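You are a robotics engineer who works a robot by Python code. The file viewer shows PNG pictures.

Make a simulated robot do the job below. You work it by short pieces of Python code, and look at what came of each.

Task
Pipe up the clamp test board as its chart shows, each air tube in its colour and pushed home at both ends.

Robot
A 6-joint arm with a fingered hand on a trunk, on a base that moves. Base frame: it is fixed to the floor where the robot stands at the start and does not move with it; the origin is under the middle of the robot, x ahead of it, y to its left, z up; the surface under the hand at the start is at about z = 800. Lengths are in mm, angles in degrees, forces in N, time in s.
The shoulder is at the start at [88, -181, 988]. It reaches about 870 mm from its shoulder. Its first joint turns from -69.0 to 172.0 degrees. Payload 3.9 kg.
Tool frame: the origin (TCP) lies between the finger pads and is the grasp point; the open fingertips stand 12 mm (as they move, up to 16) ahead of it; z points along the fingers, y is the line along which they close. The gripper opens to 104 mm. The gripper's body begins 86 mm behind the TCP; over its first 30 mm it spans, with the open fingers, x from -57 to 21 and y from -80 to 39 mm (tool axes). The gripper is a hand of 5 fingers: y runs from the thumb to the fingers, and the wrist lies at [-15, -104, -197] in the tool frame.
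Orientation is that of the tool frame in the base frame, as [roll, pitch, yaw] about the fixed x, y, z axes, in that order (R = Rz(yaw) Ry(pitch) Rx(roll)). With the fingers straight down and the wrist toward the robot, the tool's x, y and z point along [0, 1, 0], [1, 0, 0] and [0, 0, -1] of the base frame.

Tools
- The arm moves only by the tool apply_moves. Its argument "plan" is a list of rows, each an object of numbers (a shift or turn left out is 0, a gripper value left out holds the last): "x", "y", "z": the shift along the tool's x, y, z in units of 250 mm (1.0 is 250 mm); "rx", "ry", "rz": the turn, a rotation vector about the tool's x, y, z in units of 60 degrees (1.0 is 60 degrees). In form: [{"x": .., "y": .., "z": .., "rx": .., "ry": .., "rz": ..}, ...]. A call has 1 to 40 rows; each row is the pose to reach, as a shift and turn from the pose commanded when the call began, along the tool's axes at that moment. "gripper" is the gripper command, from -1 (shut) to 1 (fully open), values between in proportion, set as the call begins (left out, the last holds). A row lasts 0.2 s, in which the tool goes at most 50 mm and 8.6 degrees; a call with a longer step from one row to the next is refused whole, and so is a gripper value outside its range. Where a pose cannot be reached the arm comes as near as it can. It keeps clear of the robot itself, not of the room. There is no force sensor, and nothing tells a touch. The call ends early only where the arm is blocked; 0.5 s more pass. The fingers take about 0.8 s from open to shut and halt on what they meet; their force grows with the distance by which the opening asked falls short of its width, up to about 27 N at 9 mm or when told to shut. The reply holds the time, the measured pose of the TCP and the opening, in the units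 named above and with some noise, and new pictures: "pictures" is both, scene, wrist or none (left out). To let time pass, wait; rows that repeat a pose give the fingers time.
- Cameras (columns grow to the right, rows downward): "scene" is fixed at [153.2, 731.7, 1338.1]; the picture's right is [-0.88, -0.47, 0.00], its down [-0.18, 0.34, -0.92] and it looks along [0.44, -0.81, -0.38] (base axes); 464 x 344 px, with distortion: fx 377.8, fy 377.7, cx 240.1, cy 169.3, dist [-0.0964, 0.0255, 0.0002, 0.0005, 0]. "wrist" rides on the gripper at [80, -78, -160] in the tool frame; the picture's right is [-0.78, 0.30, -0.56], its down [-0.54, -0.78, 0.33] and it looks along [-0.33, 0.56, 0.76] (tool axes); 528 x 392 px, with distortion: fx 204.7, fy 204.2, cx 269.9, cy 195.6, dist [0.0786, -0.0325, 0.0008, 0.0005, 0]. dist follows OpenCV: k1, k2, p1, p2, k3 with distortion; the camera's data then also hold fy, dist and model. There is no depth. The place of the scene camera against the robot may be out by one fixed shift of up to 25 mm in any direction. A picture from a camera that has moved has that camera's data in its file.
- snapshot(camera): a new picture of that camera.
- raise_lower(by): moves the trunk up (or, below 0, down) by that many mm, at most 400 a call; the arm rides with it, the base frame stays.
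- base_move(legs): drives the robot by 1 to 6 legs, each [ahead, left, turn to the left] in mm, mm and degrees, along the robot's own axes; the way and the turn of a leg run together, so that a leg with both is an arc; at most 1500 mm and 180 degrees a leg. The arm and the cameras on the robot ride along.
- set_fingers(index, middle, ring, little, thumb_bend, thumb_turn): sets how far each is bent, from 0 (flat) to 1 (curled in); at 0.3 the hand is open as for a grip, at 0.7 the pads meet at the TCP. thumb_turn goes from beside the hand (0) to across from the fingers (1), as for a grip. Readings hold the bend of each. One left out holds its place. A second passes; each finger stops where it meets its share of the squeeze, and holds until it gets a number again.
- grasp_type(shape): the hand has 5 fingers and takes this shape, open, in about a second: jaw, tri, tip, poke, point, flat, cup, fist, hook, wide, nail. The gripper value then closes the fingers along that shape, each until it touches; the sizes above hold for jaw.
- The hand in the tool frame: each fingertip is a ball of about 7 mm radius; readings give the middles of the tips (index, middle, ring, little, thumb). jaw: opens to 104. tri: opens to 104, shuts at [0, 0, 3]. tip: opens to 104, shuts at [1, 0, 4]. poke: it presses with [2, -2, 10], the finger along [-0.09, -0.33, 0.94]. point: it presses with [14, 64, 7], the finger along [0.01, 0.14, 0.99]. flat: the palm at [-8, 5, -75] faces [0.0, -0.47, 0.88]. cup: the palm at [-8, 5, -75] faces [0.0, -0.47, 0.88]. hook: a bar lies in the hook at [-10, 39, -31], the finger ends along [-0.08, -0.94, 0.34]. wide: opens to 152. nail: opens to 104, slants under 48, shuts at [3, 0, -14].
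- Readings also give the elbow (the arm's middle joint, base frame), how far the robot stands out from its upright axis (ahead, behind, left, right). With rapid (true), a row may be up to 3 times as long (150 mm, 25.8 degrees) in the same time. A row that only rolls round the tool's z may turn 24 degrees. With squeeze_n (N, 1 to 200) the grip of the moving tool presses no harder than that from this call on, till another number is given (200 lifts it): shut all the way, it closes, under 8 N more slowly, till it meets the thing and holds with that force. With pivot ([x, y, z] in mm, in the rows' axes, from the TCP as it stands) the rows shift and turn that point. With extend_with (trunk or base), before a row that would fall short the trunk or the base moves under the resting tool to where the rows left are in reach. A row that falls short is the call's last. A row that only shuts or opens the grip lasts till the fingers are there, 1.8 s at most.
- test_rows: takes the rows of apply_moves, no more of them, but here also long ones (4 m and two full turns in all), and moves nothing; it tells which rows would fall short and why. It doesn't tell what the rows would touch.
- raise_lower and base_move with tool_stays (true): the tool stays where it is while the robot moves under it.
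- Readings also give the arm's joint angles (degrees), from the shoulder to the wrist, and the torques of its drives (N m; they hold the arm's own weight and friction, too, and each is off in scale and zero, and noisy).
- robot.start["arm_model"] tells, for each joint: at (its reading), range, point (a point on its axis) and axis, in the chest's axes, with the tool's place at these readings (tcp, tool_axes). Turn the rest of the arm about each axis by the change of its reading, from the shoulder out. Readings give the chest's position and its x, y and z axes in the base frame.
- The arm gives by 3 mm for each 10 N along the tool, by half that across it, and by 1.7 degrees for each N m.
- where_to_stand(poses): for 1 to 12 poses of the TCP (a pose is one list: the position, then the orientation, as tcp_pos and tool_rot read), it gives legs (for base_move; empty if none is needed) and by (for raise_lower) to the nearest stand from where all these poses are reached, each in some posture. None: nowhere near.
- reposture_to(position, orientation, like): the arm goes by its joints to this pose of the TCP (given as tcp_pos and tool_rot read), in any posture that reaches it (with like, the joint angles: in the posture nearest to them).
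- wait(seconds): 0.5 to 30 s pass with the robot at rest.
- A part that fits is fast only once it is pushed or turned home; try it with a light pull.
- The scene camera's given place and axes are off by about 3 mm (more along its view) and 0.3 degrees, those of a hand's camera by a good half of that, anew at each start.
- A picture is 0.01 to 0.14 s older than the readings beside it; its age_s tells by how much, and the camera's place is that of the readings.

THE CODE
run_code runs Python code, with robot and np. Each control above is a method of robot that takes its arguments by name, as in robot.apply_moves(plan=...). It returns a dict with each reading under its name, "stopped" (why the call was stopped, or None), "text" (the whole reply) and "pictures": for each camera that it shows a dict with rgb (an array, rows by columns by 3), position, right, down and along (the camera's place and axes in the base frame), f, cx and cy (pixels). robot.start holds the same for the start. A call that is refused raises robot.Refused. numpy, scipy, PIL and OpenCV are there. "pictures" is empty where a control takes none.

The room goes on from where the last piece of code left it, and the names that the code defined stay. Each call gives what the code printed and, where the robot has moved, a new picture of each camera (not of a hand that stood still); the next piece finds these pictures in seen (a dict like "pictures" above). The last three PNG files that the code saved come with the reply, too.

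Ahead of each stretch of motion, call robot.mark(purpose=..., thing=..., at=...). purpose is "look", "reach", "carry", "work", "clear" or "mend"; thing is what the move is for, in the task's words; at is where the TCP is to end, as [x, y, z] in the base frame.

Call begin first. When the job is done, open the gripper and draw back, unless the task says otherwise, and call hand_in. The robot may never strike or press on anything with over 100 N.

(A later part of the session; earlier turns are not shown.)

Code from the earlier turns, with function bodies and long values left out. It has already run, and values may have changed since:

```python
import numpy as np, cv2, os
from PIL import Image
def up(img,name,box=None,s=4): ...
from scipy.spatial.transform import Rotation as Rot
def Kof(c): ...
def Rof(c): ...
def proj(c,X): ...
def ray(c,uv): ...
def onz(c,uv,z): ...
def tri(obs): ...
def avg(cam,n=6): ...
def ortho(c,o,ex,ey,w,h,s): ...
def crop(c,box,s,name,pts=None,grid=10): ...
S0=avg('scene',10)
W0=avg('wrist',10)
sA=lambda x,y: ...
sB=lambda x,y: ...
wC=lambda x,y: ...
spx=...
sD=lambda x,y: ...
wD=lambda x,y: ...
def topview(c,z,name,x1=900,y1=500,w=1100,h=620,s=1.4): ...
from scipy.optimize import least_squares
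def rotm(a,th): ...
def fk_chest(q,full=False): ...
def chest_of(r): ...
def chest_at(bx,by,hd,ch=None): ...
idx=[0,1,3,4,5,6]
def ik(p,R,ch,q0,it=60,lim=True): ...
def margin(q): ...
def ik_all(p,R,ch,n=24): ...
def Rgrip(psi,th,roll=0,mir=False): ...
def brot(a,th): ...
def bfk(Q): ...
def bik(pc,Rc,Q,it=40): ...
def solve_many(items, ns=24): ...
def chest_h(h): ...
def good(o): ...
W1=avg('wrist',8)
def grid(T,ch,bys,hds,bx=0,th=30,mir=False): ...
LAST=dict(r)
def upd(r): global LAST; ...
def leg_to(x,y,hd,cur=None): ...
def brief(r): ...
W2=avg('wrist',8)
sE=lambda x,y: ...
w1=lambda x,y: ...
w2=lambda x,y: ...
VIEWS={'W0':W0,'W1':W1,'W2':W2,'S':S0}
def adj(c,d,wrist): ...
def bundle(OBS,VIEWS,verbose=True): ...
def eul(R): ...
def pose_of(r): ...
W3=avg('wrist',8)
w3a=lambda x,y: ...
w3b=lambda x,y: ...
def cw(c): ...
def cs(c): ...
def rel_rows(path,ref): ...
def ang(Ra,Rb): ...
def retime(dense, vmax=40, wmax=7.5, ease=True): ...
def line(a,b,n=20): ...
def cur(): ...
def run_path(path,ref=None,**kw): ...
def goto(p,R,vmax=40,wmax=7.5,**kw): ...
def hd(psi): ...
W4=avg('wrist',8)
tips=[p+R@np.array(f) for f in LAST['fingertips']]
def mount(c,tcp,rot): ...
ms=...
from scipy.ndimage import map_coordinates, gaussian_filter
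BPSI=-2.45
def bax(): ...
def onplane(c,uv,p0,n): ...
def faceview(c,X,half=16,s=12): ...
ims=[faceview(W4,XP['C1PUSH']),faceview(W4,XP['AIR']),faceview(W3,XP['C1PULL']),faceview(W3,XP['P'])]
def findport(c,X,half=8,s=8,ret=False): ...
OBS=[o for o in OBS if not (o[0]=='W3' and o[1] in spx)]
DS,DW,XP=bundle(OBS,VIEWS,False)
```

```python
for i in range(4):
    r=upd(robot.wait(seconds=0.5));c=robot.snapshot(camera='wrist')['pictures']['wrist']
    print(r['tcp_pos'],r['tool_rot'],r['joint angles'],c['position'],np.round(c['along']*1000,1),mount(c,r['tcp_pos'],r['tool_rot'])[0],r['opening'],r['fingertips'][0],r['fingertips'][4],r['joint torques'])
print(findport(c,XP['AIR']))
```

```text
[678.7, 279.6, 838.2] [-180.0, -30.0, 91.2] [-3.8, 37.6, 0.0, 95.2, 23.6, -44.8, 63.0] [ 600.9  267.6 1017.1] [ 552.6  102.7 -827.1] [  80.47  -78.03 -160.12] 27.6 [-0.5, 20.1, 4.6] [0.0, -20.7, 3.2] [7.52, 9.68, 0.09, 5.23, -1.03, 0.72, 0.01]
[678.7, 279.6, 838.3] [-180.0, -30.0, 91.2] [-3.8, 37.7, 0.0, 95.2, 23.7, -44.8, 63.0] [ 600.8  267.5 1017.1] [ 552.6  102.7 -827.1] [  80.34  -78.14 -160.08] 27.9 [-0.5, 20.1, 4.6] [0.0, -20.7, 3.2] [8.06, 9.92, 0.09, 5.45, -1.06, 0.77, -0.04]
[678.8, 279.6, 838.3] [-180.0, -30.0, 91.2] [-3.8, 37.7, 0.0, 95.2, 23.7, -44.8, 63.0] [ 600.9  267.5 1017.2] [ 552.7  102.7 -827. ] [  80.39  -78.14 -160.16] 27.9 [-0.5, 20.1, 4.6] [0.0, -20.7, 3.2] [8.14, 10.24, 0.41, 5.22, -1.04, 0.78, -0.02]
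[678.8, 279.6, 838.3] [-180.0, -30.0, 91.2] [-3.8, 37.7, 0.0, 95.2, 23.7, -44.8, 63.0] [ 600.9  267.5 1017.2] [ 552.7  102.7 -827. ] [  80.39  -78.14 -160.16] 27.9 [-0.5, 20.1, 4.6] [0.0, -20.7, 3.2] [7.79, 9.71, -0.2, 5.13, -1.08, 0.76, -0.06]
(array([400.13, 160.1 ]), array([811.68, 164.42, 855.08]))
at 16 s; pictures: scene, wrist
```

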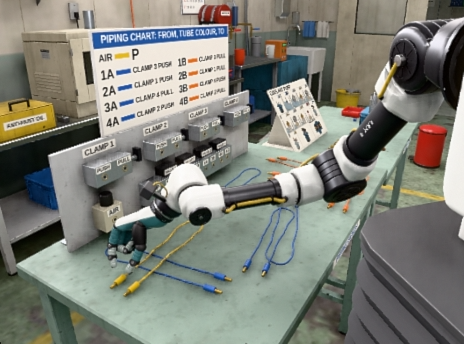

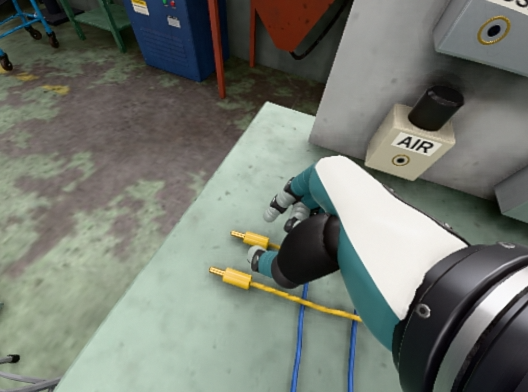

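```python
W5=avg('wrist',8)
MP,MR=mount(W5,LAST['tcp_pos'],LAST['tool_rot'])
def from_tcp(c,tcp,rot):
    R=Rot.from_euler('xyz',rot,degrees=True).as_matrix();c=dict(c)
    c['position']=np.array(tcp)+R@MP;c['right'],c['down'],c['along']=MR@R.T;return c
V2={'W0':from_tcp(W0,[458.0,-403.5,1127.9],[-180,-.2,89.9]),'W1':from_tcp(W1,[357.9,-405.1,1494.7],[167.1,-.2,90.1]),'W2':from_tcp(W2,[565.9,215.9,1495.4],[167.1,-.2,134.9]),'W3':from_tcp(W3,[667.1,245.5,916],[179.9,-29.8,90.2]),'W4':from_tcp(W4,[678.9,279.7,838.5],[-180,-30,91.3]),'S':S0}
OBS=[o for o in OBS if (o[0],o[1])!=('W2','AIR')]
for VV in [VIEWS,V2]:
    ds,dw,xp=bundle(OBS,VV,False);print(ds,dw)
    for k in ['Y1','Y2','AIR','P','C1PUSH']:print(k,xp[k])
    e=np.array([proj(adj(VV[v],dw,True),xp[k])[0]-uv for v,k,uv in OBS if v in('W3','W4')]);print(e.round(1).tolist())
p,R=cur()
tips=[p+R@np.array(f) for f in LAST['fingertips']]
crop(W5,(220,180,300,280),11,'a.png',proj(W5,tips))
```

```text
[ -2.58  -1.16 -11.88   0.07  -0.03   0.32] [-0.55  2.18  0.66  0.33 -0.07  0.26]
Y1 [678.96 288.64 805.75]
Y2 [637.05 291.74 805.4 ]
AIR [811.55 163.12 851.84]
P [803.54   3.09 853.42]
C1PUSH [813.09 174.71 972.32]
[[-0.5, 0.3], [-0.6, 0.2], [-0.6, 0.8], [-0.9, 0.3], [-0.8, -0.0], [-1.0, -0.2], [0.4, -0.7], [0.3, -0.3], [0.3, -0.3]]
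[ -1.84  -0.05 -11.11  -0.04  -0.05   0.25] [ 1.41  0.73  0.54  0.17 -0.11  0.41]
Y1 [681.93 287.46 806.53]
Y2 [639.79 290.41 806.03]
AIR [813.85 162.38 854.03]
P [805.92   2.04 855.58]
C1PUSH [814.98 174.1  974.33]
[[-0.1, 0.6], [-0.3, 0.8], [-0.1, 0.8], [-0.3, 0.5], [-0.1, 0.2], [-0.2, 0.2], [0.2, -0.8], [0.2, -0.4], [0.1, -0.7]]
at 16 s; pictures: a.png
```

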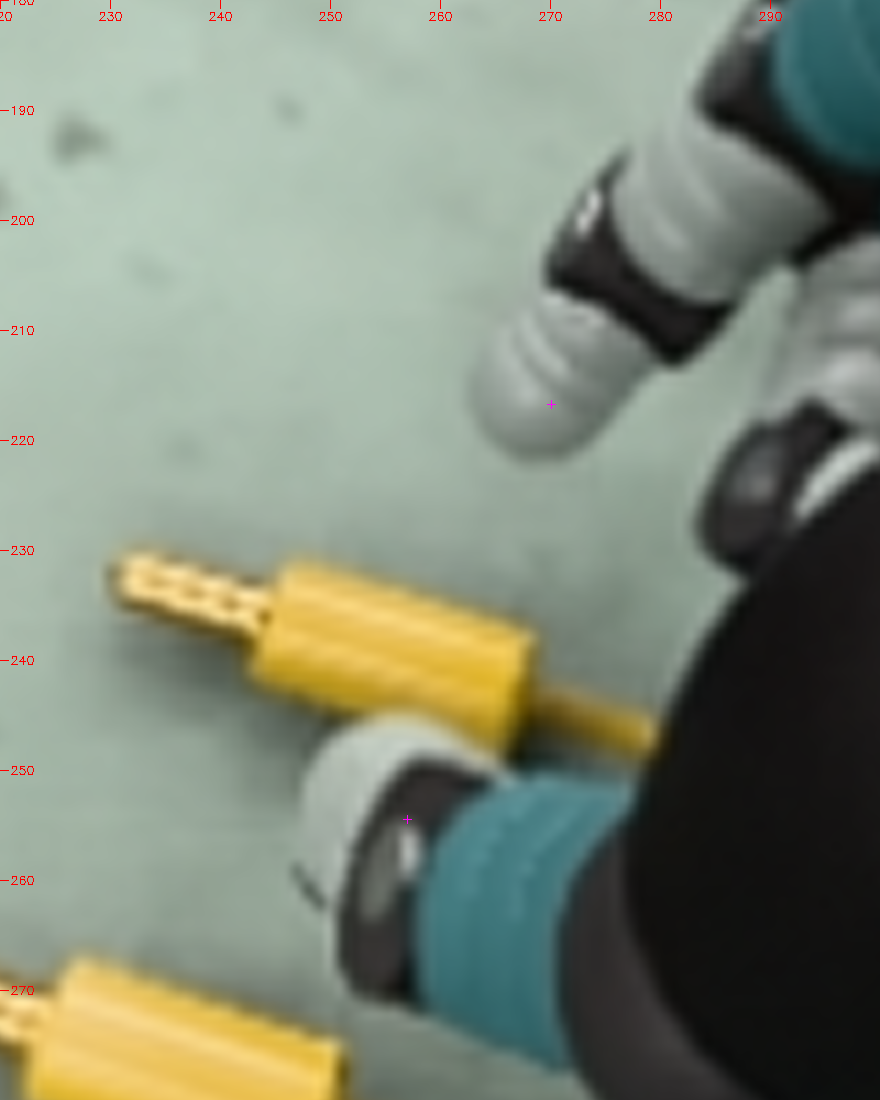

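```python
DWc=np.array([0.9,1.0,0.3,0.12,-0.08,0.33])
def cw(c): return adj(c,DWc,True)
DSc=np.array([-2,-0.5,-11.3,0.0,-0.05,0.28])
def cs(c): return adj(c,DSc,False)
PG=dict(L=25.,r=6.5,pl=16.,pr=3.0,tr=2.4)
def axes_of(d):
    a=np.cross(d,[0,0,1.]);a/=np.linalg.norm(a);return a,np.cross(a,d)
def dvec(psi,el): return np.cos(np.radians(el))*hd(psi)+np.array([0,0,np.sin(np.radians(el))])
_an=np.linspace(0,2*np.pi,32,endpoint=False)
def ringpts(c0,d,prof):
    a,b=axes_of(d);return np.concatenate([c0+t*d+r*(np.outer(np.cos(_an),a)+np.outer(np.sin(_an),b)) for t,r in prof])
def hulls(c,c0,d,g=None):
    g=g or PG;h=g['L']/2;e=h+g['pl'];pr=g['pr']
    out=[]
    for prof in [[(-h,g['r']),(h,g['r'])],[(h,pr),(e-pr,pr),(e-pr*.5,pr*.866),(e-pr*.134,pr*.5),(e,0.01)],[(-h-14,g['tr']),(-h,g['tr'])]]:
        uv=proj(c,ringpts(c0,d,prof));i=cv2.convexHull(uv.astype(np.float32),returnPoints=False).ravel();out.append(uv[i])
    return out
def sdist(H,P):
    e=np.roll(H,-1,0)-H;L=np.linalg.norm(e,axis=1);k=L>1e-6;e=e[k]/L[k,None];H2=H[k]
    n=np.c_[e[:,1],-e[:,0]];n*=np.sign(np.mean(((H2-H.mean(0))*n).sum(1)))
    return (P@n.T-(H2*n).sum(1)).max(1)
def feats(rgb):
    f=rgb.astype(float);R_,G_,B_=f[...,0],f[...,1],f[...,2];S=f.sum(2)+60
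    return (R_-B_)/S,(B_-G_)/S,(R_-G_)/S
def softmask(rgb,col):
    w,b,o=feats(rgb)
    if col=='blue': return np.clip((b+0.0)/0.16,0,1),np.clip((w-0.02)/0.14,0,1)
    m=np.clip((w-0.02)/0.17,0,1);return m,m
def fitplug(cams,col,c0,psi,el=0,sp=(5,5,0.01),sa=(10,0.01),masks=None,extra=None,g=None,pad=3.5):
    c0=np.array(c0,float);x0=np.r_[c0,psi,el];x=x0.copy();sig=np.r_[sp,sa]
    Ms=[softmask(c['rgb'],col) for c in cams]
    for it,(pd,bl) in enumerate([(pad+4,1.5),(pad,0.7),(pad-1,0.45)]):
        data=[]
        for ci,c in enumerate(cams):
            d=dvec(x[3],x[4]);Hs=hulls(c,x[:3],d,g);al=np.concatenate(Hs)
            lo=np.maximum(np.floor(al.min(0)-pd-1),0).astype(int);hi=np.minimum(np.ceil(al.max(0)+pd+1),np.array(c['rgb'].shape[1::-1])-1).astype(int)
            xx,yy=np.meshgrid(np.arange(lo[0],hi[0]+1),np.arange(lo[1],hi[1]+1));P=np.c_[xx.ravel(),yy.ravel()]
            k=np.minimum(sdist(Hs[0],P),sdist(Hs[1],P))<pd
            if masks and masks[ci] is not None:k&=~masks[ci][P[:,1],P[:,0]]
            P=P[k];mb,mp=Ms[ci]
            if bl>1:mb,mp=gaussian_filter(mb,1.5),gaussian_filter(mp,1.5)
            data.append((c,P,mb[P[:,1],P[:,0]],mp[P[:,1],P[:,0]]))
        def f(y):
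            xx=x0+y;out=[]
            for c,P,mb,mp in data:
                Hs=hulls(c,xx[:3],dvec(xx[3],xx[4]),g);s=[1/(1+np.exp(np.clip(sdist(H,P)/bl,-30,30))) for H in Hs]
                bd=np.maximum(s[0],s[2])
                if col=='blue':
                    front=(xx[:3]-c['position'])@dvec(xx[3],xx[4])<-12
                    if front: out+=[bd*(1-s[1])-mb,s[1]-mp]
                    else: out+=[bd-mb,s[1]*(1-s[0])-mp]
                else: out.append(np.maximum(bd,s[1])-mb)
            out=[o/0.35 for o in out];out.append(y/sig)
            if extra is not None:out.append(np.atleast_1d(extra(xx)))
            return np.concatenate(out)
        s=least_squares(f,x-x0,diff_step=None,x_scale=np.minimum(sig,1),max_nfev=40);x=x0+s.x
    sd=np.sqrt(np.diag(np.linalg.inv(s.jac.T@s.jac)))
    return x,sd,np.sqrt(np.mean(s.fun**2))*0.35
def showplug(c,x,half=30,s=12,extra=None,g=None,ctr=None):
    d=dvec(x[3],x[4]);m=proj(c,x[:3]+8*d)[0] if ctr is None else np.array(ctr);box=(m[0]-half,m[1]-half,m[0]+half,m[1]+half)
    im=crop(c,box,s,None,extra,0)
    for H in hulls(c,x[:3],d,g)[:2]:
        cv2.polylines(im,[np.round((H-box[:2])*s*8).astype(np.int32)],True,(255,0,255),1,cv2.LINE_AA,3)
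    return im
def save(ims,name='a.png'):
    h=max(i.shape[0] for i in ims);Image.fromarray(np.hstack([np.pad(i,((0,h-i.shape[0]),(0,0),(0,0))) for i in ims])).save(name)
x,sd,e=fitplug([cw(W5)],'yellow',[679,288,806.5],91.5);print(x,sd,e)
x2,sd,e=fitplug([cw(W5),cw(W3),cs(S0)],'yellow',[637,291,806.5],91.5,sp=(5,5,5),sa=(10,10));print(x2,sd,e)
x3,sd,e=fitplug([cw(W5)],'yellow',[637,291,806.5],91.5);print(x3,sd,e)
save([showplug(cw(W5),x),showplug(cw(W5),x3)])
```

```text
[680.84 287.2  806.5   94.37  -0.  ] [0.08 0.13 0.01 0.34 0.01] 0.16563229073517907
[639.3  290.85 804.95  90.99  -3.69] [0.08 0.11 0.31 0.3  1.03] 0.16336884140888935
[638.94 290.65 806.5   91.81  -0.  ] [0.06 0.11 0.01 0.24 0.01] 0.15163655013491698
at 16 s; pictures: a.png
```

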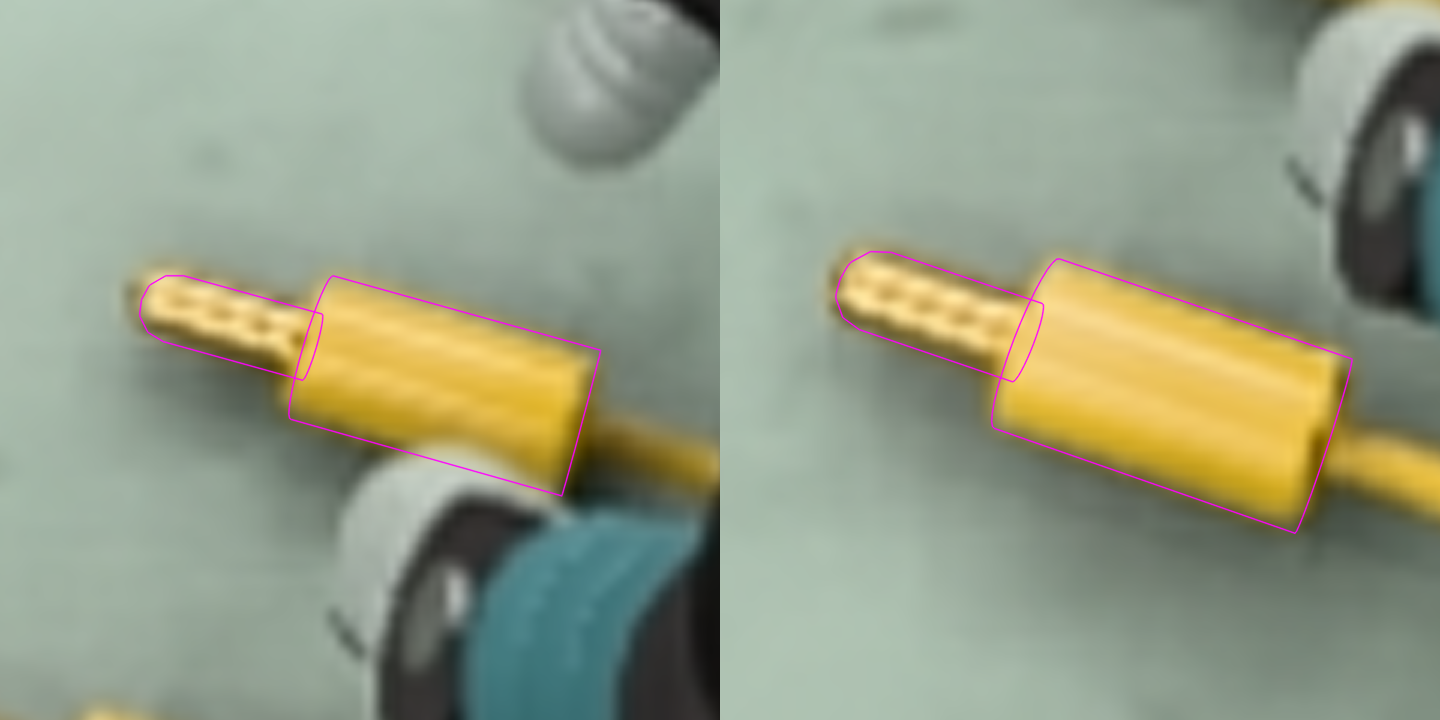

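```python
PINCH=np.array([0.3,0,4.])
c=np.array([680.5,287.5,807.2]);psi=92;R=Rgrip(psi,30)
pg=c-1.0*hd(psi)-R@PINCH;print(pg)
r=goto(pg,R,vmax=14);brief(r);print(r['joint torques'])
W6=avg('wrist',4)
p,R=cur();tips=[p+R@np.array(f) for f in LAST['fingertips']];print(tips[0],tips[4])
S6=avg('scene',4)
save([crop(cw(W6),(220,190,300,270),10,None,proj(cw(W6),tips),0),crop(S6,(100,255,150,305),16,None,None,0)])
```

```text
[680.61 284.24 810.51]
t 17.1 tcp [680.0, 281.5, 812.9] rot [-179.7, -30.2, 92.1] open 27.9 stopped None
  q [-1.9, 34.5, 0.0, 90.1, 24.7, -41.8, 57.6] base [30.0, 249.6, 45.1] trunk [-384.0, 73.0]
  bend [0.59, 0.93, 0.95, 0.96, 0.59, 1.0] tips [[-0.5, 20.1, 4.6], [-8.8, -3.7, -46.8], [-24.8, -7.2, -54.8], [-35.6, -8.0, -62.1], [0.0, -20.7, 3.2]]
[6.96, 8.9, 0.34, 4.28, -0.77, 0.58, -0.12]
[699.99 284.17 808.58] [659.24 282.29 810.23]
at 17 s; pictures: scene, wrist, a.png
```

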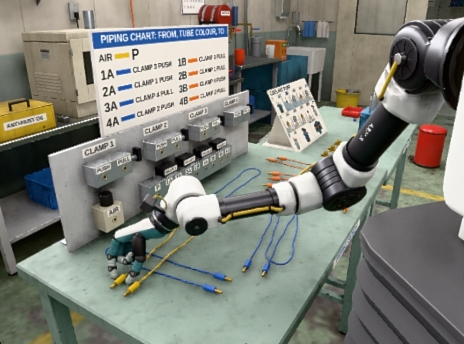

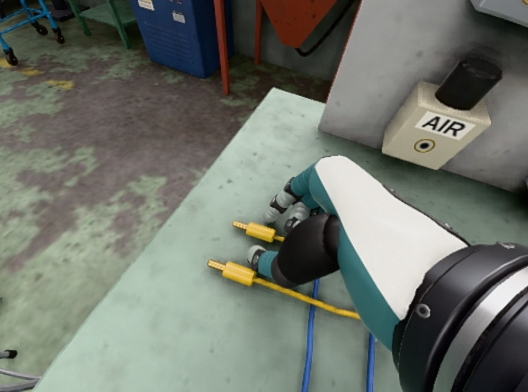

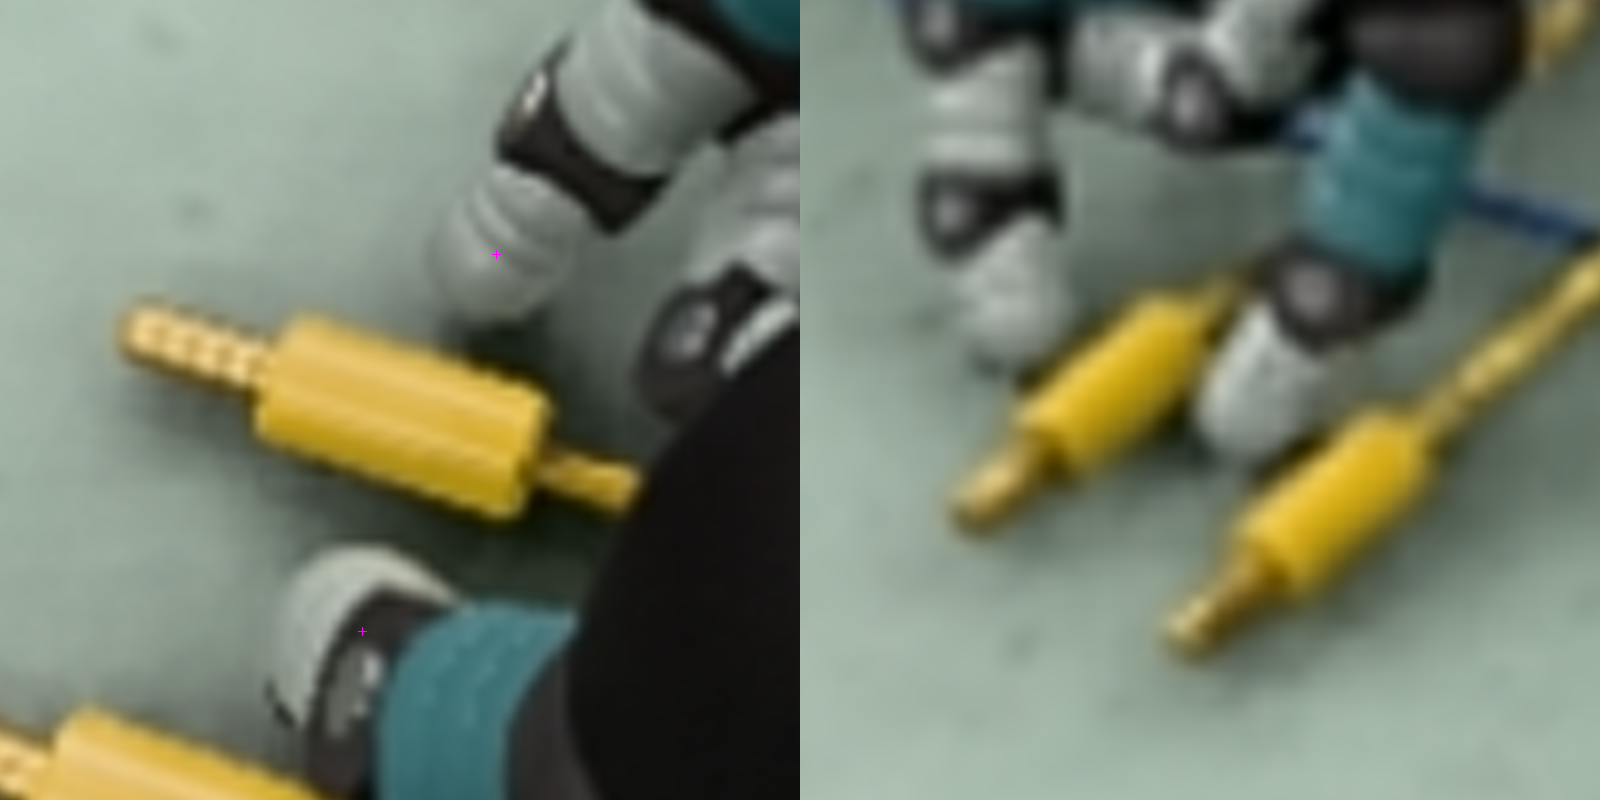

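```python
def tcp_from_cam(c):
    R=Rof(c).T@MR;R=Rot.from_matrix(R).as_matrix();return c['position']-R@MP,R
pp,RR=tcp_from_cam(W6);print(pp,eul(RR))
x,sd,e=fitplug([cw(W6)],'yellow',[680,288,806.5],91.5);print(x,sd,e)
x2,sd,e=fitplug([cw(W6)],'yellow',[639,291,806.5],91.5);print(x2,sd,e)
x3,sd,e=fitplug([cw(W6),cw(W5),cw(W3)],'yellow',[639,291,806.5],91.5,sp=(5,5,5));print(x3,sd,e)
print(findport(cw(W6),XP['AIR']),findport(cw(W5),XP['AIR']))
best=[]
for L,r_,pl in [(25,6.5,16),(24,6.5,16),(24,6.5,17),(24,6,16),(24,6.2,16.5),(26,6.5,16),(24,6.8,16.5)]:
    g=dict(PG,L=L,r=r_,pl=pl);print(L,r_,pl,fitplug([cw(W6)],'yellow',x2[:3],91.5,g=g)[2],fitplug([cw(W6)],'yellow',x[:3],91.5,g=g)[2])
```

```text
[680.16 282.33 811.99] [-179.79451379952332, -30.180098493248117, 92.26746146045724]
[680.72 286.17 806.5   92.93  -0.  ] [0.07 0.11 0.01 0.29 0.01] 0.2510851028181156
[639.36 289.49 806.5   92.23  -0.  ] [0.05 0.09 0.01 0.21 0.01] 0.17306740201528256
[637.43 288.38 816.18  92.01  -0.  ] [0.1  0.1  0.53 0.14 0.01] 0.13115105484007905
(array([423.88, 145.37]), array([811.6 , 162.59, 855.25])) (array([400.14, 160.1 ]), array([811.63, 163.27, 854.64]))
25 6.5 16 0.17302058832039088 0.2510282409517195
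24 6.5 16 0.2001751077713528 0.27138348617297403
24 6.5 17 0.19193543897856027 0.26603010411418604
24 6 16 0.2690418337763339 0.3245863627035415
24 6.2 16.5 0.2349399399971963 0.30202270096209133
26 6.5 16 0.1533481097327644 0.23387928361874893
24 6.8 16.5 0.16624239006826927 0.2396107146084684
at 17 s; pictures: none, as the robot has not moved
```

```python
PG.update(L=26.,r=6.6,pl=16.)
r=upd(robot.apply_moves(plan=[dict(x=0)],gripper=-1));brief(r);print(r['joint torques'])
W7=avg('wrist',4);S7=avg('scene',4)
p,R=tcp_from_cam(W7);print(p,eul(R));tips=[p+R@np.array(f) for f in LAST['fingertips']];print(tips[0],tips[4])
save([crop(cw(W7),(220,190,300,270),10,None,proj(cw(W7),tips),0),crop(S7,(100,255,150,305),16,None,None,0)])
```

```text
t 17.8 tcp [679.3, 282.5, 812.3] rot [-179.6, -30.2, 92.0] open 15.2 stopped None
  q [-2.0, 34.5, 0.0, 90.1, 24.7, -41.8, 57.6] base [29.9, 249.6, 45.1] trunk [-384.0, 73.0]
  bend [0.64, 0.93, 0.95, 0.96, 0.64, 1.0] tips [[0.0, 13.6, 3.9], [-9.4, -4.8, -47.8], [-24.8, -7.2, -54.8], [-35.6, -8.0, -62.1], [0.5, -14.8, 2.8]]
[6.99, 9.12, 0.16, 4.7, -0.89, 0.43, -0.1]
[679.54 282.06 811.82] [-179.73695942006503, -30.17660556365812, 92.19768518149588]
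[693.03 284.57 808.4 ] [664.67 283.29 809.71]
at 18 s; pictures: scene, wrist, a.png
```

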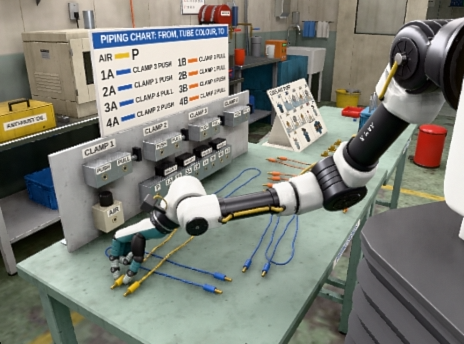

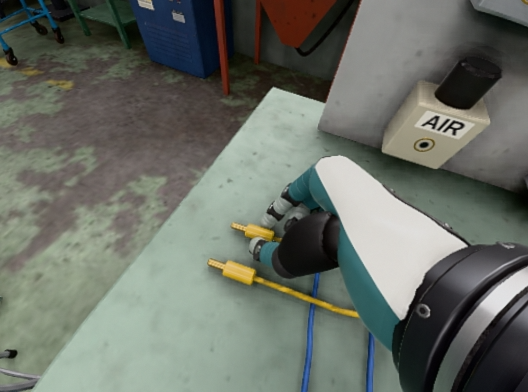

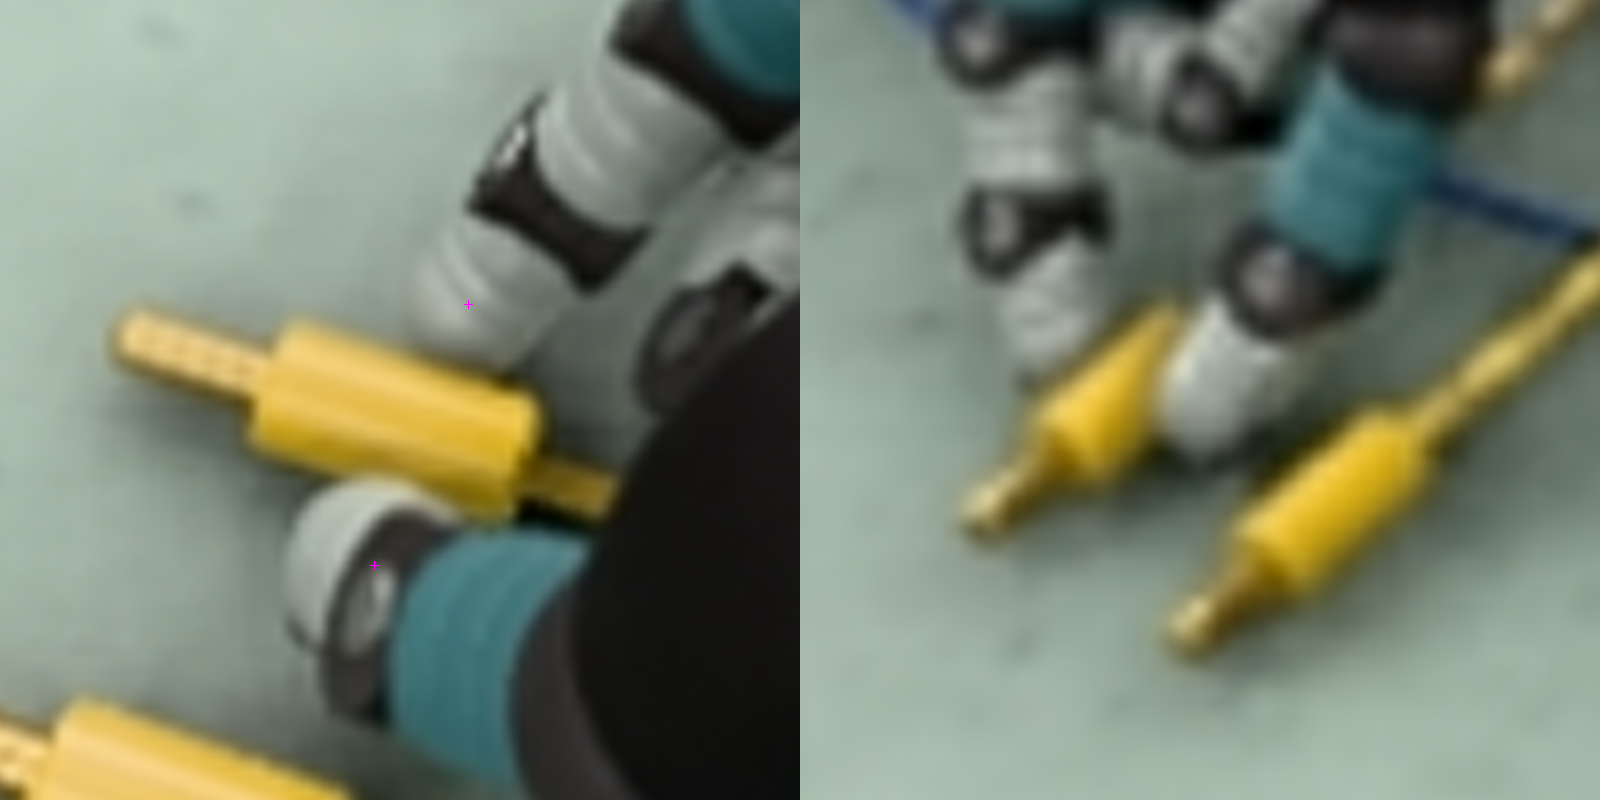

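```python
thumb=np.zeros((392,528),np.uint8)
cv2.fillPoly(thumb,[np.round((np.array([[270,600],[280,520],[320,470],[380,462],[440,490],[470,520],[600,520],[600,460],[680,340],[800,260],[800,800],[270,800]])/10+[220,190])).astype(np.int32)],1)
THUMB=thumb.astype(bool)
def in_tool(x,pose):
    p,R=pose;return R.T@(x[:3]-p),R.T@dvec(x[3],x[4])
x,sd,e=fitplug([cw(W7)],'yellow',[679,286,807],91.5,masks=[THUMB]);print(x,sd,e,in_tool(x,tcp_from_cam(W7)))
save([showplug(cw(W7),x)])
HANDPTS=np.array([[0,20,4,8],[0,-20,3,8],[3,35,-15,10],[8,42,-38,11],[12,20,-85,13],[-9,30,-28,11],[-26,26,-32,11],[-44,20,-42,11],[-45,10,-90,14],[5,-40,-25,11],[8,-50,-60,15],[8,-45,-105,18],[-15,-50,-130,42],[80,-78,-160,24],[-15,-104,-197,55]],float)
def clearance(p,R,pts=None):
    # least gap of hand/arm spheres to the board, and of upper hand/arm to the table
    C=p+HANDPTS[:,:3]@R.T;rad=HANDPTS[:,3]
    if pts is not None:
        seg=[pts[2]+(pts[4]-pts[2])*t for t in (0,.3,.6,.85,1)];C=np.vstack([C,seg]);rad=np.r_[rad,[60,50,50,60,60]]
    n,u,w=bax();o=np.array([803.5,3,0]);Q=np.c_[(C-o)@n,(C-o)@u,C[:,2]]
    def box(lo,hi):return (np.linalg.norm(np.maximum(np.maximum(np.array(lo)-Q,Q-np.array(hi)),0),axis=1)-rad).min()
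    b=min(box([0,-545,800],[60,205,1008]),box([40,-570,800],[60,255,1060]),box([40,-420,1000],[60,165,1340]))
    return b,(C[2:,2]-rad[2:]-800).min()
def check(path,q0=None,ch=None,show=True):
    ch=ch or chest_of(LAST);q=np.array(q0 if q0 is not None else LAST['joint angles'],float);out=[]
    for p,R in path:
        q2,e=ik(p,R,ch,q,lim=False);a,B,pts,axs=fk_chest(q2,True)
        J=np.array([np.r_[np.cross(axs[i],a-pts[i]),200*axs[i]] for i in idx]).T
        sv=np.linalg.svd(J,compute_uv=False)[-1];cl=clearance(p,R,pts[idx]@ch[1].T+ch[0])
        out.append((e,margin(q2),sv,np.abs(q2-q).max(),cl[0],cl[1]));q=q2
    o=np.array(out)
    if show:print('rows',len(path),'ikerr %.1f margin %.0f sv %.0f dq %.0f board %.0f table %.0f'%(o[:,0].max(),o[:,1].min(),o[:,2].min(),o[:,3].max(),o[:,4].min(),o[:,5].min()),'q end',q.round(0))
    return o,q
def curve(keys,n=80):
    # keys: (pos,psi,th,roll); smooth Bezier through first and last, the others are control points
    K=np.array([np.r_[k[0],k[1:]] for k in keys],float);m=len(K)-1
    from scipy.special import comb
    t=np.linspace(0,1,n)[:,None];B=sum(comb(m,i)*t**i*(1-t)**(m-i)*K[i] for i in range(m+1))
    return [(b[:3],Rgrip(*b[3:6])) for b in B]
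def angles(R,near=0):
    # inverse of Rgrip
    s=least_squares(lambda a:Rot.from_matrix(Rgrip(*a).T@R).as_rotvec(),[np.degrees(np.arctan2(R[1,0],R[0,0])),30,0]).x
    s[0]=(s[0]-near+180)%360-180+near;return s
def key(pose,near=45): return (pose[0],*angles(pose[1],near))
P0=tcp_from_cam(W7)
n,u,w=bax();Rt=Rgrip(BPSI,30);pc,dc=in_tool(x,P0)
port=np.array([811.6,163,854.5]);pt=port-n*(29+25)-Rt@pc
k0=key(P0)
path=retime(curve([k0,(k0[0]+[0,0,50],*k0[1:]),((690,220,885),45,30,0),(pt-35*n+[0,0,5],BPSI+5,30,0),(pt,BPSI,30,0)]))
check(path);print(robot.test_rows(plan=rel_rows(path,P0))['text'])
```

```text
[679.68 286.14 807.    95.13   0.  ] [0.09 0.11 0.01 0.32 0.01] 0.14975363476887635 (array([1.1 , 0.33, 6.22]), array([ 0.86, -0.05,  0.5 ]))
rows 15 ikerr 0.0 margin 23 sv 74 dq 11 board 47 table 33 q end [ 26.  23.   0.  61. -26. -91. 137.]
every row is in reach
fingertips at the last pose, as now bent (base frame): [[754.0, 154.0, 856.0], [720.0, 171.0, 896.0], [703.0, 175.0, 894.0], [690.0, 177.0, 894.0], [755.0, 179.0, 857.0]]
at 18 s; pictures: scene, wrist, a.png
```

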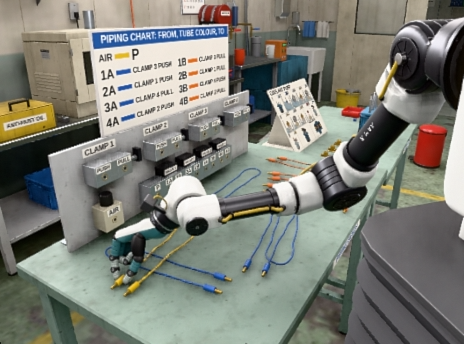

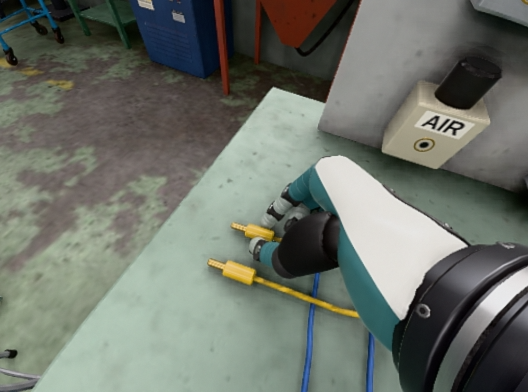

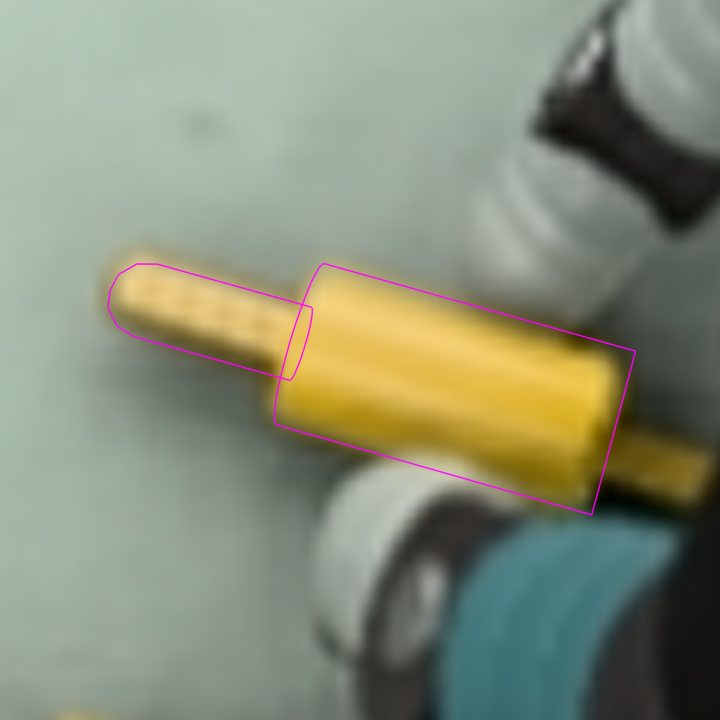

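```python
robot.mark(purpose='carry',thing='yellow air tube, first end, to AIR',at=pt.tolist())
r=run_path(path,P0);brief(r);print(pt)
W8=avg('wrist',6);S8=avg('scene',6)
P1=tcp_from_cam(W8);print(P1[0],angles(P1[1]))
save([crop(W7,(215,195,295,275),9,None,None,0),crop(W8,(215,195,295,275),9,None,None,0)],'a.png')
crop(S8,(90,190,170,260),14,'b.png');
```

```text
t 22.2 tcp [752.4, 165.5, 859.3] rot [-180.0, -30.0, -2.7] open 0.0 stopped None
  q [24.9, 22.8, 0.0, 62.9, -25.6, -91.8, 137.5] base [29.9, 249.6, 45.1] trunk [-384.0, 73.0]
  bend [0.71, 1.0, 1.0, 1.0, 0.7, 1.0] tips [[2.7, 3.2, 3.9], [-9.3, -1.5, -58.1], [-24.8, -4.4, -64.9], [-37.0, -5.9, -71.7], [-4.0, -1.5, 0.8]]
[753.6  165.81 859.34]
[751.71 164.12 858.47] [-2.57 30.02 -0.05]
at 22 s; pictures: scene, wrist, a.png, b.png
```

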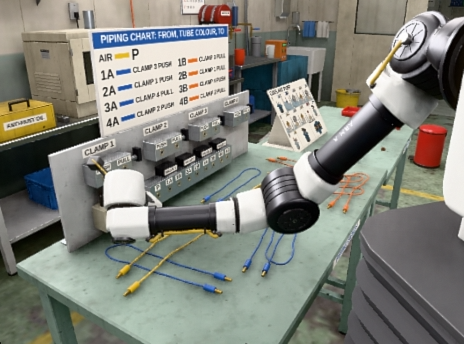

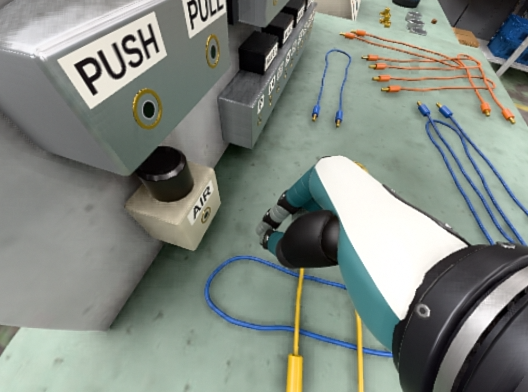

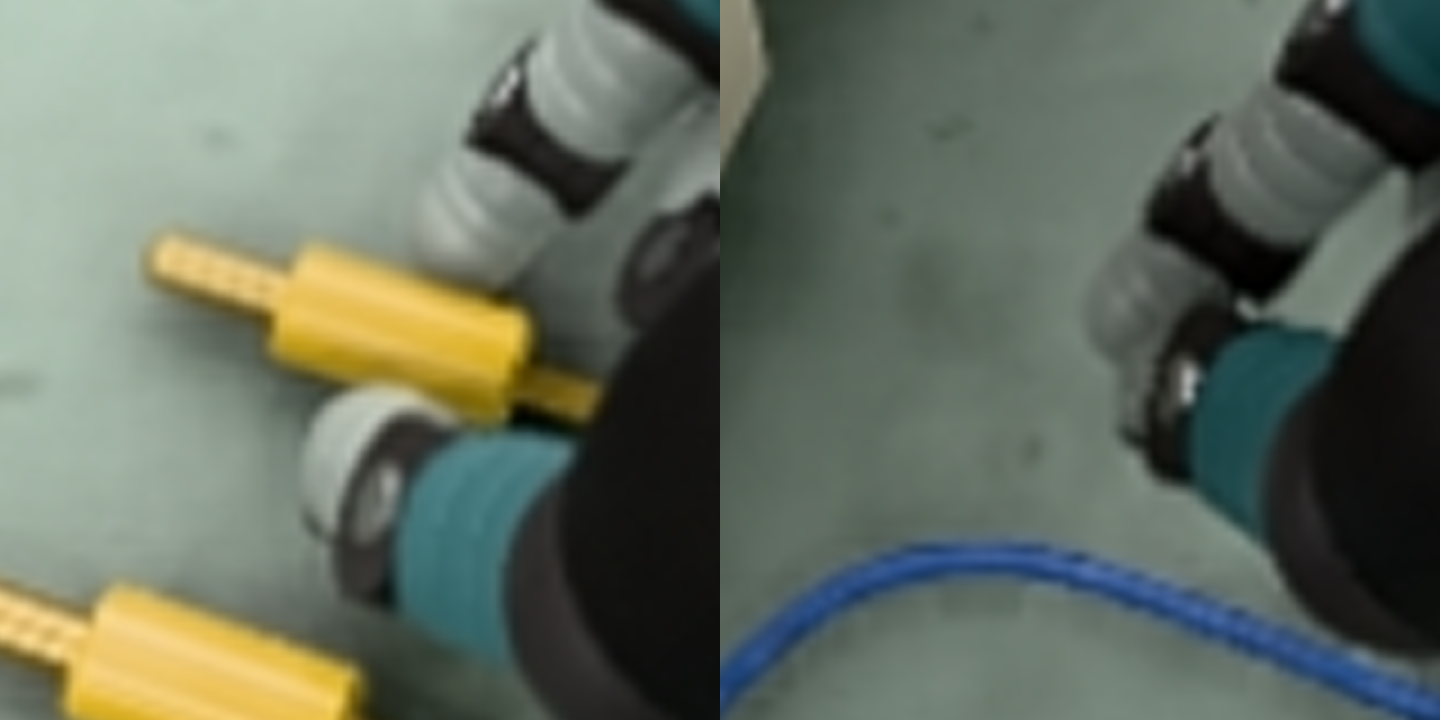

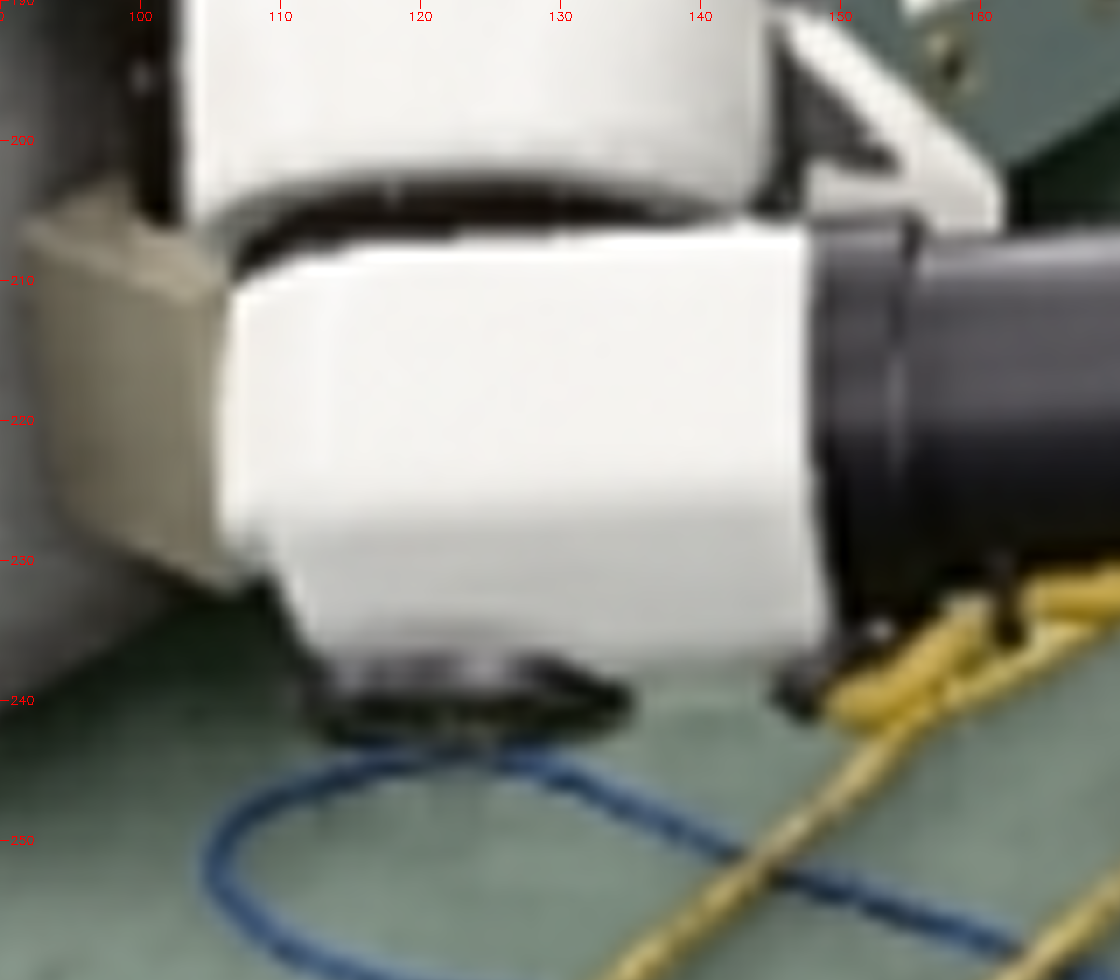

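```python
print(onz(cs(S8),[(124,270)],807))
c0=onz(cs(S8),[(124,270)],807)[0]
x,sd,e=fitplug([cs(S8),cw(W8)],'yellow',c0,90);print(x,sd,e)
xb,sd,e=fitplug([cs(S8)],'yellow',[639,290,807],90);print(xb,sd,e)
save([showplug(cs(S8),x,20,18),showplug(cw(W8),x,40,9)])
uv,Y,im=findport(cw(W8),[811.6,163,854.5],ret=True);print(uv,Y)
uv2,Y2,im2=findport(cw(W8),[813.2,174.7,974],ret=True);print(uv2,Y2)
uv3,Y3,im3=findport(cw(W8),[809.8,110.7,974],ret=True);print(uv3,Y3)
save([im,im2,im3],'b.png')
```

```text
[[694.2  259.89 807.  ]]
[695.52 256.47 807.    97.48  -0.  ] [0.06 0.11 0.01 0.38 0.01] 0.13888417287060326
[636.69 291.4  807.    92.29  -0.  ] [0.26 0.46 0.01 0.98 0.01] 0.11275696872962444
[205.84 214.5 ] [811.55 161.81 854.38]
[148.42 109.54] [813.13 173.07 973.79]
[212.8   51.64] [809.72 108.88 974.45]
at 22 s; pictures: a.png, b.png
```

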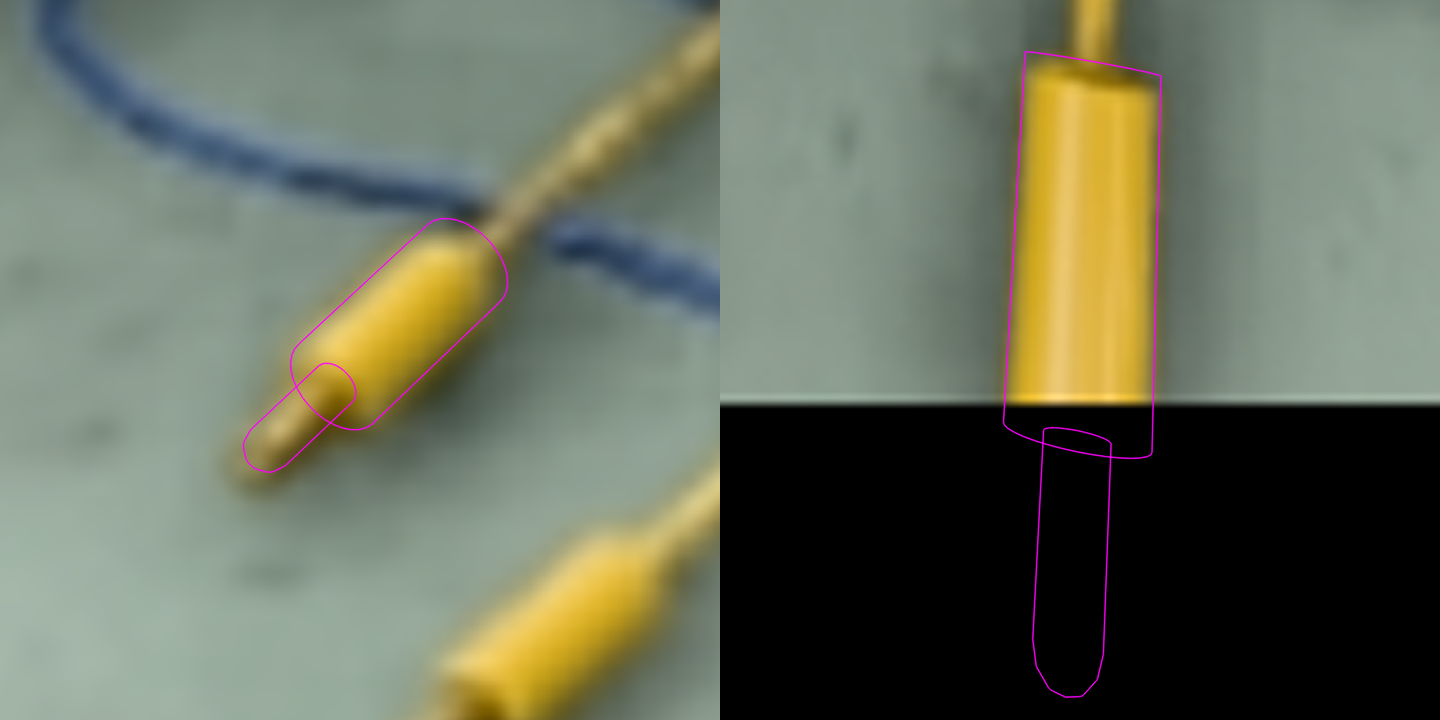

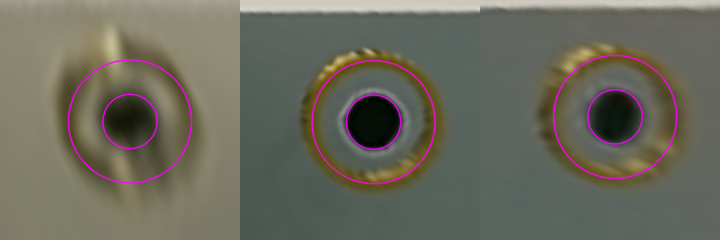

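```python
c=np.array([695.3,258,806.8]);psi=97.5
robot.mark(purpose='mend',thing='yellow air tube, first end',at=(c+[0,0,5]).tolist())
r=upd(robot.grasp_type(shape='nail'));brief(r)
P1=cur();k0=key(P1)
R=Rgrip(psi,30);pt=c+[0,0,28]
path=retime(curve([k0,(k0[0]+[-40,0,15],10,30,0),((690,235,885),80,30,0),(pt,psi,30,0)]))
check(path)
r=run_path(path,P1,gripper=-0.5);brief(r)
W9=avg('wrist',6);S9=avg('scene',6)
P1=tcp_from_cam(W9);print(P1[0],angles(P1[1]))
tips=[P1[0]+P1[1]@np.array(f) for f in LAST['fingertips']]
m=proj(cs(S9),P1[0])[0]
save([crop(W9,(225,185,315,275),8,None,proj(cw(W9),tips),0),crop(S9,(m[0]-25,m[1]-32,m[0]+25,m[1]+22),15,None,proj(cs(S9),tips),0)],'a.png')
```

```text
t 23.1 tcp [752.5, 165.6, 859.5] rot [180.0, -30.1, -2.7] open 95.5 stopped None
  q [24.9, 22.8, 0.0, 62.9, -25.6, -91.8, 137.5] base [29.9, 249.6, 45.1] trunk [-384.0, 73.0]
  bend [0.32, 0.94, 0.97, 0.97, 0.32, 0.98] tips [[0.1, 54.9, 2.9], [-8.4, -2.4, -49.1], [-25.1, -6.6, -59.1], [-35.6, -8.9, -63.2], [-0.4, -55.3, 2.9]]
rows 15 ikerr 0.0 margin 24 sv 62 dq 12 board 56 table 38 q end [ -3.  43.   0.  90.  39. -40.  49.]
t 26.8 tcp [693.7, 258.4, 834.5] rot [-179.9, -30.3, 97.6] open 25.1 stopped None
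  q [-3.8, 43.4, 0.0, 90.8, 38.5, -39.7, 50.5] base [30.0, 249.6, 45.1] trunk [-384.0, 73.0]
  bend [0.71, 0.93, 0.95, 0.96, 0.5, 1.0] tips [[2.2, 20.0, -12.1], [-8.9, -3.6, -46.7], [-24.8, -7.3, -55.0], [-35.2, -7.7, -62.0], [2.3, -20.8, -15.4]]
[693.9  258.88 833.99] [97.81 30.22 -0.03]
at 27 s; pictures: scene, wrist, a.png
```

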